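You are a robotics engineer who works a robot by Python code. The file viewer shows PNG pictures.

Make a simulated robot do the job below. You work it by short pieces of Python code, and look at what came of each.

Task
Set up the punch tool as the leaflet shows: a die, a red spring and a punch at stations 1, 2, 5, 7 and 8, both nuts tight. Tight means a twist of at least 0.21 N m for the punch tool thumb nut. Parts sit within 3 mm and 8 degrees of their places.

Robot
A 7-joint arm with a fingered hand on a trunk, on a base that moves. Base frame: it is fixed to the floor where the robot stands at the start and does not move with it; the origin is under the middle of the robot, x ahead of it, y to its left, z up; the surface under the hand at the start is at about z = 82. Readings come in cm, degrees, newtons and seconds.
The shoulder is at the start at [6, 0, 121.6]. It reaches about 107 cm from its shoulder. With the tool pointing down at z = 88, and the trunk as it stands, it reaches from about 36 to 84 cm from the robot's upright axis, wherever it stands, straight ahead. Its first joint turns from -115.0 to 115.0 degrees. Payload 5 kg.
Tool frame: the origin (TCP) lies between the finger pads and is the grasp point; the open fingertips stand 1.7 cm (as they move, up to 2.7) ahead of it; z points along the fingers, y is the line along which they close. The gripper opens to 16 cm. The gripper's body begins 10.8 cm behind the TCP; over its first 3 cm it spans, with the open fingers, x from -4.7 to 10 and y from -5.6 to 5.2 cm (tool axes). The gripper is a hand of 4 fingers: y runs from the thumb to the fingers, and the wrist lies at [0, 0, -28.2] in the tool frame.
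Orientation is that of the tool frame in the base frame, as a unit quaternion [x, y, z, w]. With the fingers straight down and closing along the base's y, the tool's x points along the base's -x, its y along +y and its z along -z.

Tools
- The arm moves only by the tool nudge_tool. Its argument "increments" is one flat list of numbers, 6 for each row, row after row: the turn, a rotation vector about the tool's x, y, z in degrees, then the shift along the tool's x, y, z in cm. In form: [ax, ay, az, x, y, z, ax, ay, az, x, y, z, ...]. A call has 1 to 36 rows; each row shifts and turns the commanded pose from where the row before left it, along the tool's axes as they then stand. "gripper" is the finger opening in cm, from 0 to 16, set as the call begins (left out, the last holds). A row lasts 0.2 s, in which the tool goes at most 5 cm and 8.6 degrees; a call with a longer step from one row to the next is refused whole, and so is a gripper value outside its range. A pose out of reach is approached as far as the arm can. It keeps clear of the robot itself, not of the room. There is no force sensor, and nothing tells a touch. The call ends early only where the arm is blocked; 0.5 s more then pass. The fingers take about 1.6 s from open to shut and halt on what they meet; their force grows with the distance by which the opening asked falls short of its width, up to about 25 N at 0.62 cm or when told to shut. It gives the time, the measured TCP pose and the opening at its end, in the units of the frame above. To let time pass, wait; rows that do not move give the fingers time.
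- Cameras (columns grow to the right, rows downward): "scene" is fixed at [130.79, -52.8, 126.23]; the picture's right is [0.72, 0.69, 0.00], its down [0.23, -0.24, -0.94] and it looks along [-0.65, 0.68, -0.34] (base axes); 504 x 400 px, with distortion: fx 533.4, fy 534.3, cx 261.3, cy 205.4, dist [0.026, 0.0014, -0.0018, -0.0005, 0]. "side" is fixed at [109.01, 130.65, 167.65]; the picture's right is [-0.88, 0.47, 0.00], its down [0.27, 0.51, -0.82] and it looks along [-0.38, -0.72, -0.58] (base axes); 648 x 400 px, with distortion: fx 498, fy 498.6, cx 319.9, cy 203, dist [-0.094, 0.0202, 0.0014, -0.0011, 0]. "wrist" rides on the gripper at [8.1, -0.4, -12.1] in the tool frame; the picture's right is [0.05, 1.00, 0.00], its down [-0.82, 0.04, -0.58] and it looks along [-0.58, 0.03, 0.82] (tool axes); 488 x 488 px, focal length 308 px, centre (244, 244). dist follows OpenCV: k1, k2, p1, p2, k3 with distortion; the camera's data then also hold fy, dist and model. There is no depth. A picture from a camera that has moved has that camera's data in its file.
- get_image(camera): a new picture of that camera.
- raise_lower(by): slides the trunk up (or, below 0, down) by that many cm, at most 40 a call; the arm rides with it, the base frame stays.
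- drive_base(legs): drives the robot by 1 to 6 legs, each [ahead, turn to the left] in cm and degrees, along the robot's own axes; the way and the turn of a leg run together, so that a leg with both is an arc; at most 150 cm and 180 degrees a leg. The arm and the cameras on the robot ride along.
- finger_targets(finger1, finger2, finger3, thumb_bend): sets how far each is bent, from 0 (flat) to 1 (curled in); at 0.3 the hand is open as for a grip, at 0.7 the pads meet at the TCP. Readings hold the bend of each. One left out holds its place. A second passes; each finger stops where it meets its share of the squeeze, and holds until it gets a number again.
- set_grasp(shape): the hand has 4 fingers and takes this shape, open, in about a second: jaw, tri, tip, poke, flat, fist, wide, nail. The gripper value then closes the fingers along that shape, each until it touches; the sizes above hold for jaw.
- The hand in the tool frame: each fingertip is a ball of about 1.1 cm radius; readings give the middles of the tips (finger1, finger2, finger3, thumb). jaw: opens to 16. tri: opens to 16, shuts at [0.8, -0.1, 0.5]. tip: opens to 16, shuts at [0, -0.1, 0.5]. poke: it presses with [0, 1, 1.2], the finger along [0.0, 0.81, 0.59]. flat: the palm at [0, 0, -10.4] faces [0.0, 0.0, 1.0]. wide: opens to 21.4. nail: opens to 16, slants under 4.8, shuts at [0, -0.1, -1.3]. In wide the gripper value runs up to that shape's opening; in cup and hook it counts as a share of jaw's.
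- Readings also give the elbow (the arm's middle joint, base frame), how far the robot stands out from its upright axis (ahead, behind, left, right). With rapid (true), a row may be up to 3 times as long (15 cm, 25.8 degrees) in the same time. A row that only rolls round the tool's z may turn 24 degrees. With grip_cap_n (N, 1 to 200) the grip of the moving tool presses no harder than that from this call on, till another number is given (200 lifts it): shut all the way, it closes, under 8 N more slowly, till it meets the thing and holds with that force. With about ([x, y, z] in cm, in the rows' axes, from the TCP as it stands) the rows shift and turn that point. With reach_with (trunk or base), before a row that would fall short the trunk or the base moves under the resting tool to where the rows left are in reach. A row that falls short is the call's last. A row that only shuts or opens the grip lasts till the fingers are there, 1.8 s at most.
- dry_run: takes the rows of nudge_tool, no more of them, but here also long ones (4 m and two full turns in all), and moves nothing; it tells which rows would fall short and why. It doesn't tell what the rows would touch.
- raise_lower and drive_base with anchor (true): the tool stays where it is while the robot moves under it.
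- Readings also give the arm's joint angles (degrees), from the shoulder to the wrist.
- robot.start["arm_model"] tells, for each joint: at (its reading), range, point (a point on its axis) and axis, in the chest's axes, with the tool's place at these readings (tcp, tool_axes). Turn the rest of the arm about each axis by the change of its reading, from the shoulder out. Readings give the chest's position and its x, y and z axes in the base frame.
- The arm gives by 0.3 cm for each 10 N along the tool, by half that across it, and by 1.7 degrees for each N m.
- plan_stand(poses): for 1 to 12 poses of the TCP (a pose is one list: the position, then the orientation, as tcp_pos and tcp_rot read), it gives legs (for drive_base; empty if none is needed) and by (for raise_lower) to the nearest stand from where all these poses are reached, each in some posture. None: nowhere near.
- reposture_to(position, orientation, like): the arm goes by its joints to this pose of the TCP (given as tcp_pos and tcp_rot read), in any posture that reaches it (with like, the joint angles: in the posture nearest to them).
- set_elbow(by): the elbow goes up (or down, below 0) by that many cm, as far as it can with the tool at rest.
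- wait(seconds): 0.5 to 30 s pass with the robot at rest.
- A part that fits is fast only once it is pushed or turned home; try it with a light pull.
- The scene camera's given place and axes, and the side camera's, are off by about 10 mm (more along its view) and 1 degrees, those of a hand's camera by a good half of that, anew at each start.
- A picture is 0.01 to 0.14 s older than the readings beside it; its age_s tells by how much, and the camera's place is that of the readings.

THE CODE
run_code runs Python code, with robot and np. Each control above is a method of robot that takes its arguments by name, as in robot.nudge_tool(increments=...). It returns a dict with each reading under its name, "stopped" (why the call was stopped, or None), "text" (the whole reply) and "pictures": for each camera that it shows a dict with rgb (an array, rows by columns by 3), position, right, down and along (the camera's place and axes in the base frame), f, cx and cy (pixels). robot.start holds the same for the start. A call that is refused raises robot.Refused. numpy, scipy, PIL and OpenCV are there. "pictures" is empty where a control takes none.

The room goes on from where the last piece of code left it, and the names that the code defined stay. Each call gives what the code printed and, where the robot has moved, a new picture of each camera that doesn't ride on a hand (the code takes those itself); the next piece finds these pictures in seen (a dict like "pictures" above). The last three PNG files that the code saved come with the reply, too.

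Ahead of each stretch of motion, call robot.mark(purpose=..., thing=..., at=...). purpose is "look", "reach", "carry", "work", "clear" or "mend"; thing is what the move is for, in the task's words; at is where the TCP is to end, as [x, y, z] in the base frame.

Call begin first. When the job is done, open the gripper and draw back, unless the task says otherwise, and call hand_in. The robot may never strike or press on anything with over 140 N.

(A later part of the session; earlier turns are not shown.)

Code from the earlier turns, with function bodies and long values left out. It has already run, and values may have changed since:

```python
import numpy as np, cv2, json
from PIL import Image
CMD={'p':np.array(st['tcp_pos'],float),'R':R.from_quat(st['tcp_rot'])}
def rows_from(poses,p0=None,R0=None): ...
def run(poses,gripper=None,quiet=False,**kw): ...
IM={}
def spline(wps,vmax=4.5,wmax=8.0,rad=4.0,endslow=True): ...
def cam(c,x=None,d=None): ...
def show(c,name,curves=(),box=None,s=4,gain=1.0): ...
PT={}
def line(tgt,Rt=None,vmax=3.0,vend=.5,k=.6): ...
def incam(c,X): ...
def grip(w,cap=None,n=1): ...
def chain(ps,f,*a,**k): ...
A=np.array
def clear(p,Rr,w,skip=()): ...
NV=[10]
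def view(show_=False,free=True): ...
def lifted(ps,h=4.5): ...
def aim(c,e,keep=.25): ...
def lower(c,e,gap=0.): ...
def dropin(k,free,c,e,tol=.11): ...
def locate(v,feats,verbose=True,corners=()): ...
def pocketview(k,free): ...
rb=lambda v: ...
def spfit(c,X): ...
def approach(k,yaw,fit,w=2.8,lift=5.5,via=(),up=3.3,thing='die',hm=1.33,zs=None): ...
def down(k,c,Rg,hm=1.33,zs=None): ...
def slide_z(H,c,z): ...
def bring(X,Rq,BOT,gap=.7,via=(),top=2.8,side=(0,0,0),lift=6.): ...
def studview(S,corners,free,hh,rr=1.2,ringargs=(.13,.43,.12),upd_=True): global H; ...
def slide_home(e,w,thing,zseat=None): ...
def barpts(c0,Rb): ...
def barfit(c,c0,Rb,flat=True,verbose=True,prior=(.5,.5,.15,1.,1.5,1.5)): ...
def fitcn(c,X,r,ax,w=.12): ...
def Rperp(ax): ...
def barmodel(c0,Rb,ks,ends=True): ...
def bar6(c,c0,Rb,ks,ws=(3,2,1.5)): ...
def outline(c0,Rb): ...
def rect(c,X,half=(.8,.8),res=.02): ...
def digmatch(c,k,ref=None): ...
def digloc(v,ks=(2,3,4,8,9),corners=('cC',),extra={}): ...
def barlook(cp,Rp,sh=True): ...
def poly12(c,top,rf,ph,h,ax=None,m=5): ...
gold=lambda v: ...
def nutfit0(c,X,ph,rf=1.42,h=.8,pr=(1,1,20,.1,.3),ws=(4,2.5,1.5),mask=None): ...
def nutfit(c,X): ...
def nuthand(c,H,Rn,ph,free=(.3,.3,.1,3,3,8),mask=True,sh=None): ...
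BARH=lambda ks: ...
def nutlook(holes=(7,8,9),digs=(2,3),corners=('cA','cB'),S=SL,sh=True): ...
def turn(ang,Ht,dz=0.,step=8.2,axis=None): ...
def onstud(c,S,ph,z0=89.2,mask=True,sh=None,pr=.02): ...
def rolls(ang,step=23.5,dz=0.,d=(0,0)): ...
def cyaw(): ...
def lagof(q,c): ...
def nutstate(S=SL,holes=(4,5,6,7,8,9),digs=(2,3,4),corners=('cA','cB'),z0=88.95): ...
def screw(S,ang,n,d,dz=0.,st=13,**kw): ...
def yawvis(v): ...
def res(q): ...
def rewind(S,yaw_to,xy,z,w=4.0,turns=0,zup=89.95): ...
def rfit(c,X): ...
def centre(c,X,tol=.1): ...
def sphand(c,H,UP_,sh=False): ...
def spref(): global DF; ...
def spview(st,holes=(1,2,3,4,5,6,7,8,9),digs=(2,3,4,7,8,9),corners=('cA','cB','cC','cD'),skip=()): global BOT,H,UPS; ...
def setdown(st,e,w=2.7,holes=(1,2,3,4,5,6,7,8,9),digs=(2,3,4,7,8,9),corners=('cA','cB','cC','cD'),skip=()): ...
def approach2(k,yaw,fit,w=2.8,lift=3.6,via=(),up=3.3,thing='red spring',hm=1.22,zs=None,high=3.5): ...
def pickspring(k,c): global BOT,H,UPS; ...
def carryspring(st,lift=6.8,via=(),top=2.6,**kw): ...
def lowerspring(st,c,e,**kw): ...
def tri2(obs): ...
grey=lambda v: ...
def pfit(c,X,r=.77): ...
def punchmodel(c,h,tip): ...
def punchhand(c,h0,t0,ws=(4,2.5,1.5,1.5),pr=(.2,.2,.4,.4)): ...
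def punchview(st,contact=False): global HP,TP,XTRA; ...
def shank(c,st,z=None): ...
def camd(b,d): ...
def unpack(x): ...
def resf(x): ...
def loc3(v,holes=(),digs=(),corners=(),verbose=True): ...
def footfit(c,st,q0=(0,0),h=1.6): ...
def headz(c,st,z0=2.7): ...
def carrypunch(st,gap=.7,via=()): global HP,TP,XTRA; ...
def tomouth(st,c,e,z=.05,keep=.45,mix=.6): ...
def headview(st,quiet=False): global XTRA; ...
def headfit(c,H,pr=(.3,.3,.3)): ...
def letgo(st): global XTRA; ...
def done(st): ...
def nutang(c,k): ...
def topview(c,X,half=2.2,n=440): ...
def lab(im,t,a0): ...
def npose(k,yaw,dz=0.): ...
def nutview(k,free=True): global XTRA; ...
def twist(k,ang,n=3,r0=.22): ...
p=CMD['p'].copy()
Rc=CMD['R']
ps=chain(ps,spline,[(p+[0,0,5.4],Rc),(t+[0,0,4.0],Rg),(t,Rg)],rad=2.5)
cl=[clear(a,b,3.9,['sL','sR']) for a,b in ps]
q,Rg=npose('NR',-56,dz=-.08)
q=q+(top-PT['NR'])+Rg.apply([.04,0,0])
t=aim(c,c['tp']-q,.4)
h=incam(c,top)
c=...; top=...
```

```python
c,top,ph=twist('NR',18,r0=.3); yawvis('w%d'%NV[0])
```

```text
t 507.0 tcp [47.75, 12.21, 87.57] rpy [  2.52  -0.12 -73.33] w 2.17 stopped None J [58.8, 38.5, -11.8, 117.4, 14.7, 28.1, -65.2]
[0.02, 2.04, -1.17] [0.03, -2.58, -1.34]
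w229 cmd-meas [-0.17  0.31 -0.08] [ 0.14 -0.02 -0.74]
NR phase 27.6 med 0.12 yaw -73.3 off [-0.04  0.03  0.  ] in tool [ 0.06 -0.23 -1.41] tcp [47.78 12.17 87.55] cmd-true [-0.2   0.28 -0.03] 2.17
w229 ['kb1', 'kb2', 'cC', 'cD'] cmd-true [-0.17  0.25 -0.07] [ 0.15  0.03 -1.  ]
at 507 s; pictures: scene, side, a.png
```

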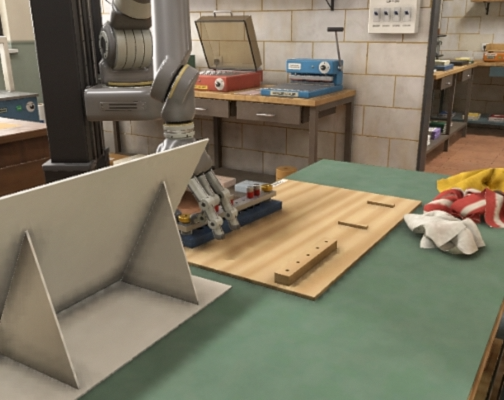

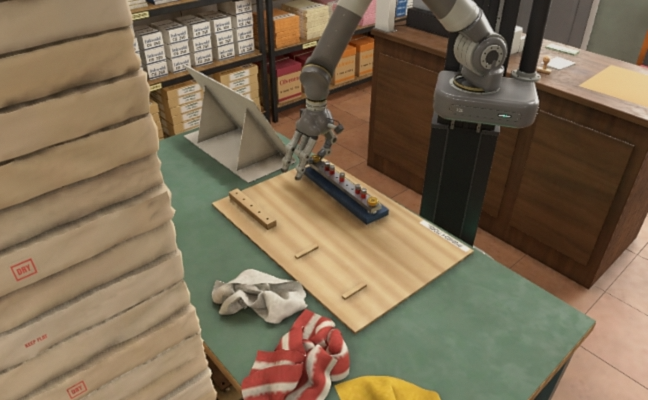

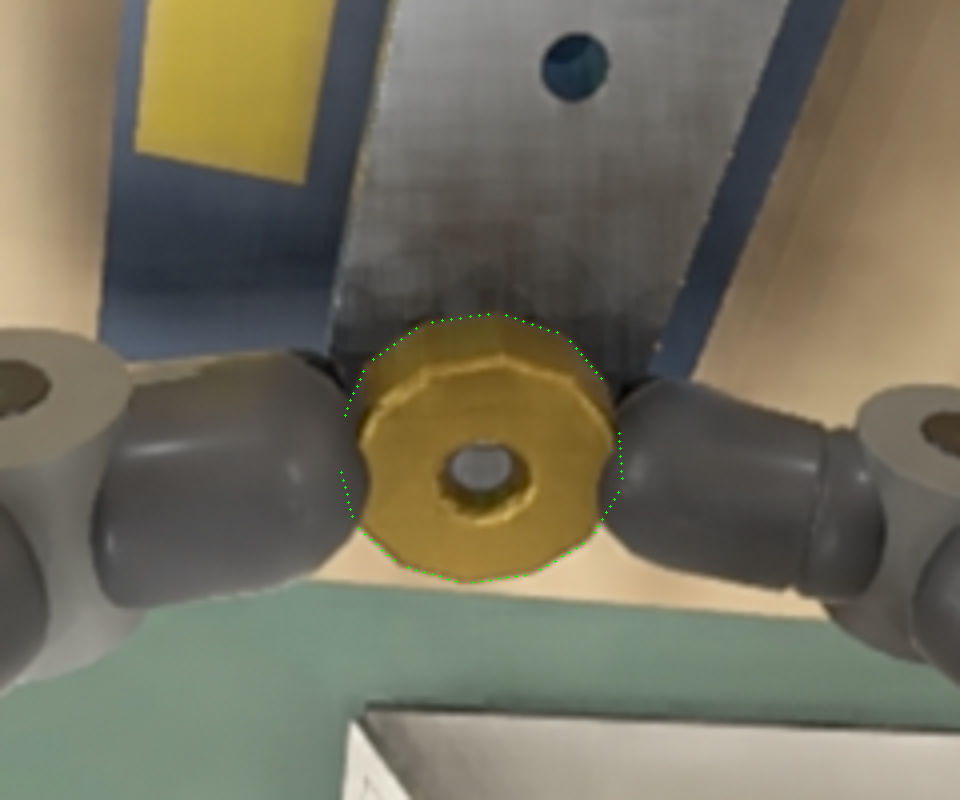

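```python
tgt=A([44.,17.,103.])
robot.mark(purpose='clear',thing='thumb nut',at=[float(x) for x in tgt])
r=grip(4.2); print(r['fingertips'])
c,top,ph=nutview('NR'); yawvis('w%d'%NV[0])
assert r['fingertips'][1][1]>2.8 and r['fingertips'][3][1]<-3.0
p=CMD['p'].copy(); Rc=CMD['R']
ps=[(p+[0,0,z],Rc) for z in (.8,2.0)]
ps=chain(ps,spline,[(p+[0,0,7.],Rc),(tgt,Rc)],rad=3)
cl=[clear(a,b,4.2,['sR']) for a,b in ps]; print(cl); assert min(x[0] for x in cl[1:])>1.2
r=run(ps)
v=view(); c=cam(v); show(c,'a.png',[],None,2,1.3)
g=robot.get_image(camera='scene')['pictures']['scene']['rgb']; h=robot.get_image(camera='side')['pictures']['side']['rgb']
Image.fromarray(np.hstack([np.array(Image.fromarray(g).crop((165,165,295,255)).resize((1040,720),Image.BICUBIC)),np.array(Image.fromarray(h).crop((295,140,400,230)).resize((840,720),Image.BICUBIC))])).save('b.png')
```

```text
t 508.7 tcp [47.74, 12.19, 87.61] rpy [  2.45  -0.02 -73.9 ] w 4.21 stopped None J [58.7, 38.5, -12.0, 117.3, 14.8, 28.2, -64.8]
[[2.99, 12.32, -1.34], [0.02, 3.27, -1.15], [-2.96, 12.37, -1.53], [0.01, -3.39, -1.42]]
w230 cmd-meas [-0.23  0.24 -0.01] [ 0.04 -0.06 -0.11]
NR phase 28.4 med 0.13 yaw -73.9 off [-0.04  0.02  0.  ] in tool [ 0.07 -0.21 -1.39] tcp [47.77 12.15 87.57] cmd-true [-0.19  0.3  -0.05] 4.21
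w230 ['kb1', 'cD'] cmd-true [-0.18  0.29 -0.14] [ 0.06 -0.05 -0.2 ]
[(1.1, 'bar'), (2.2, 'bar'), (6.0, 'S8'), (8.0, 'S8'), (10.4, 'S8'), (11.8, 'S7'), (12.5, 'S7')]
t 510.7 tcp [43.85, 16.93, 103.2] rpy [  2.52  -0.11 -73.9 ] w 4.21 stopped None J [46.2, 14.2, -20.6, 125.5, -2.1, 46.0, -55.3]
w231 cmd-meas [ 0.01  0.1  -0.19] [-0.1  -0.05 -0.09]
at 511 s; pictures: scene, side, a.png, b.png
```

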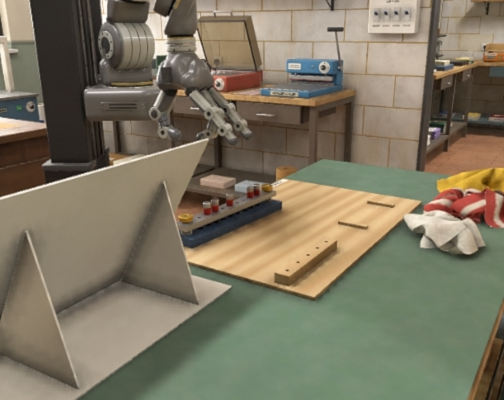

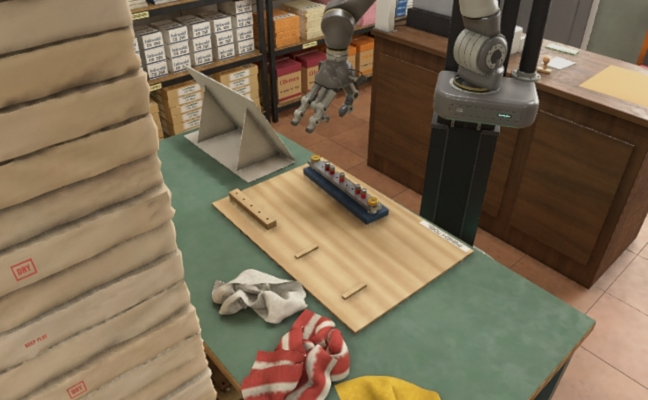

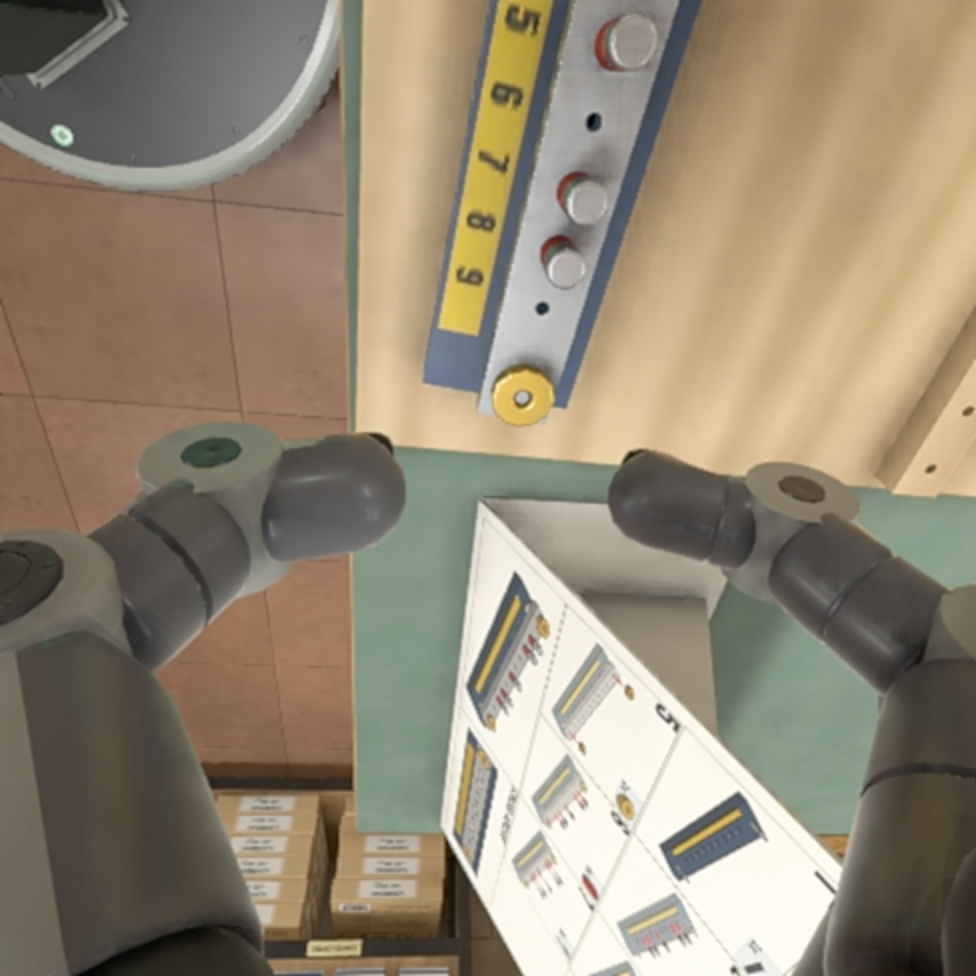

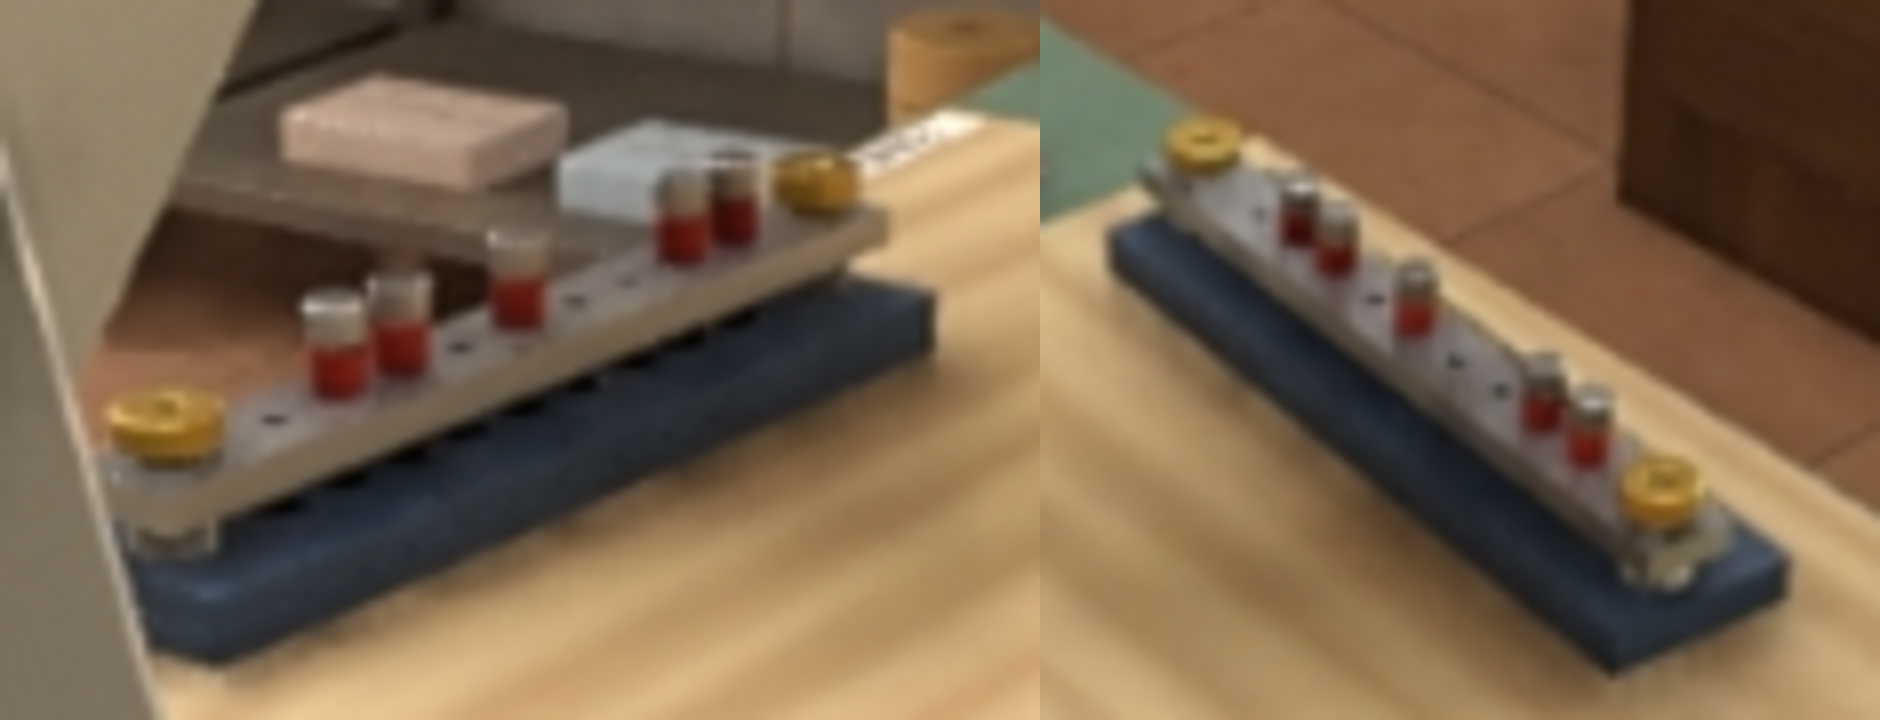

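Request:
hand_in()

```text
Handed in.
```

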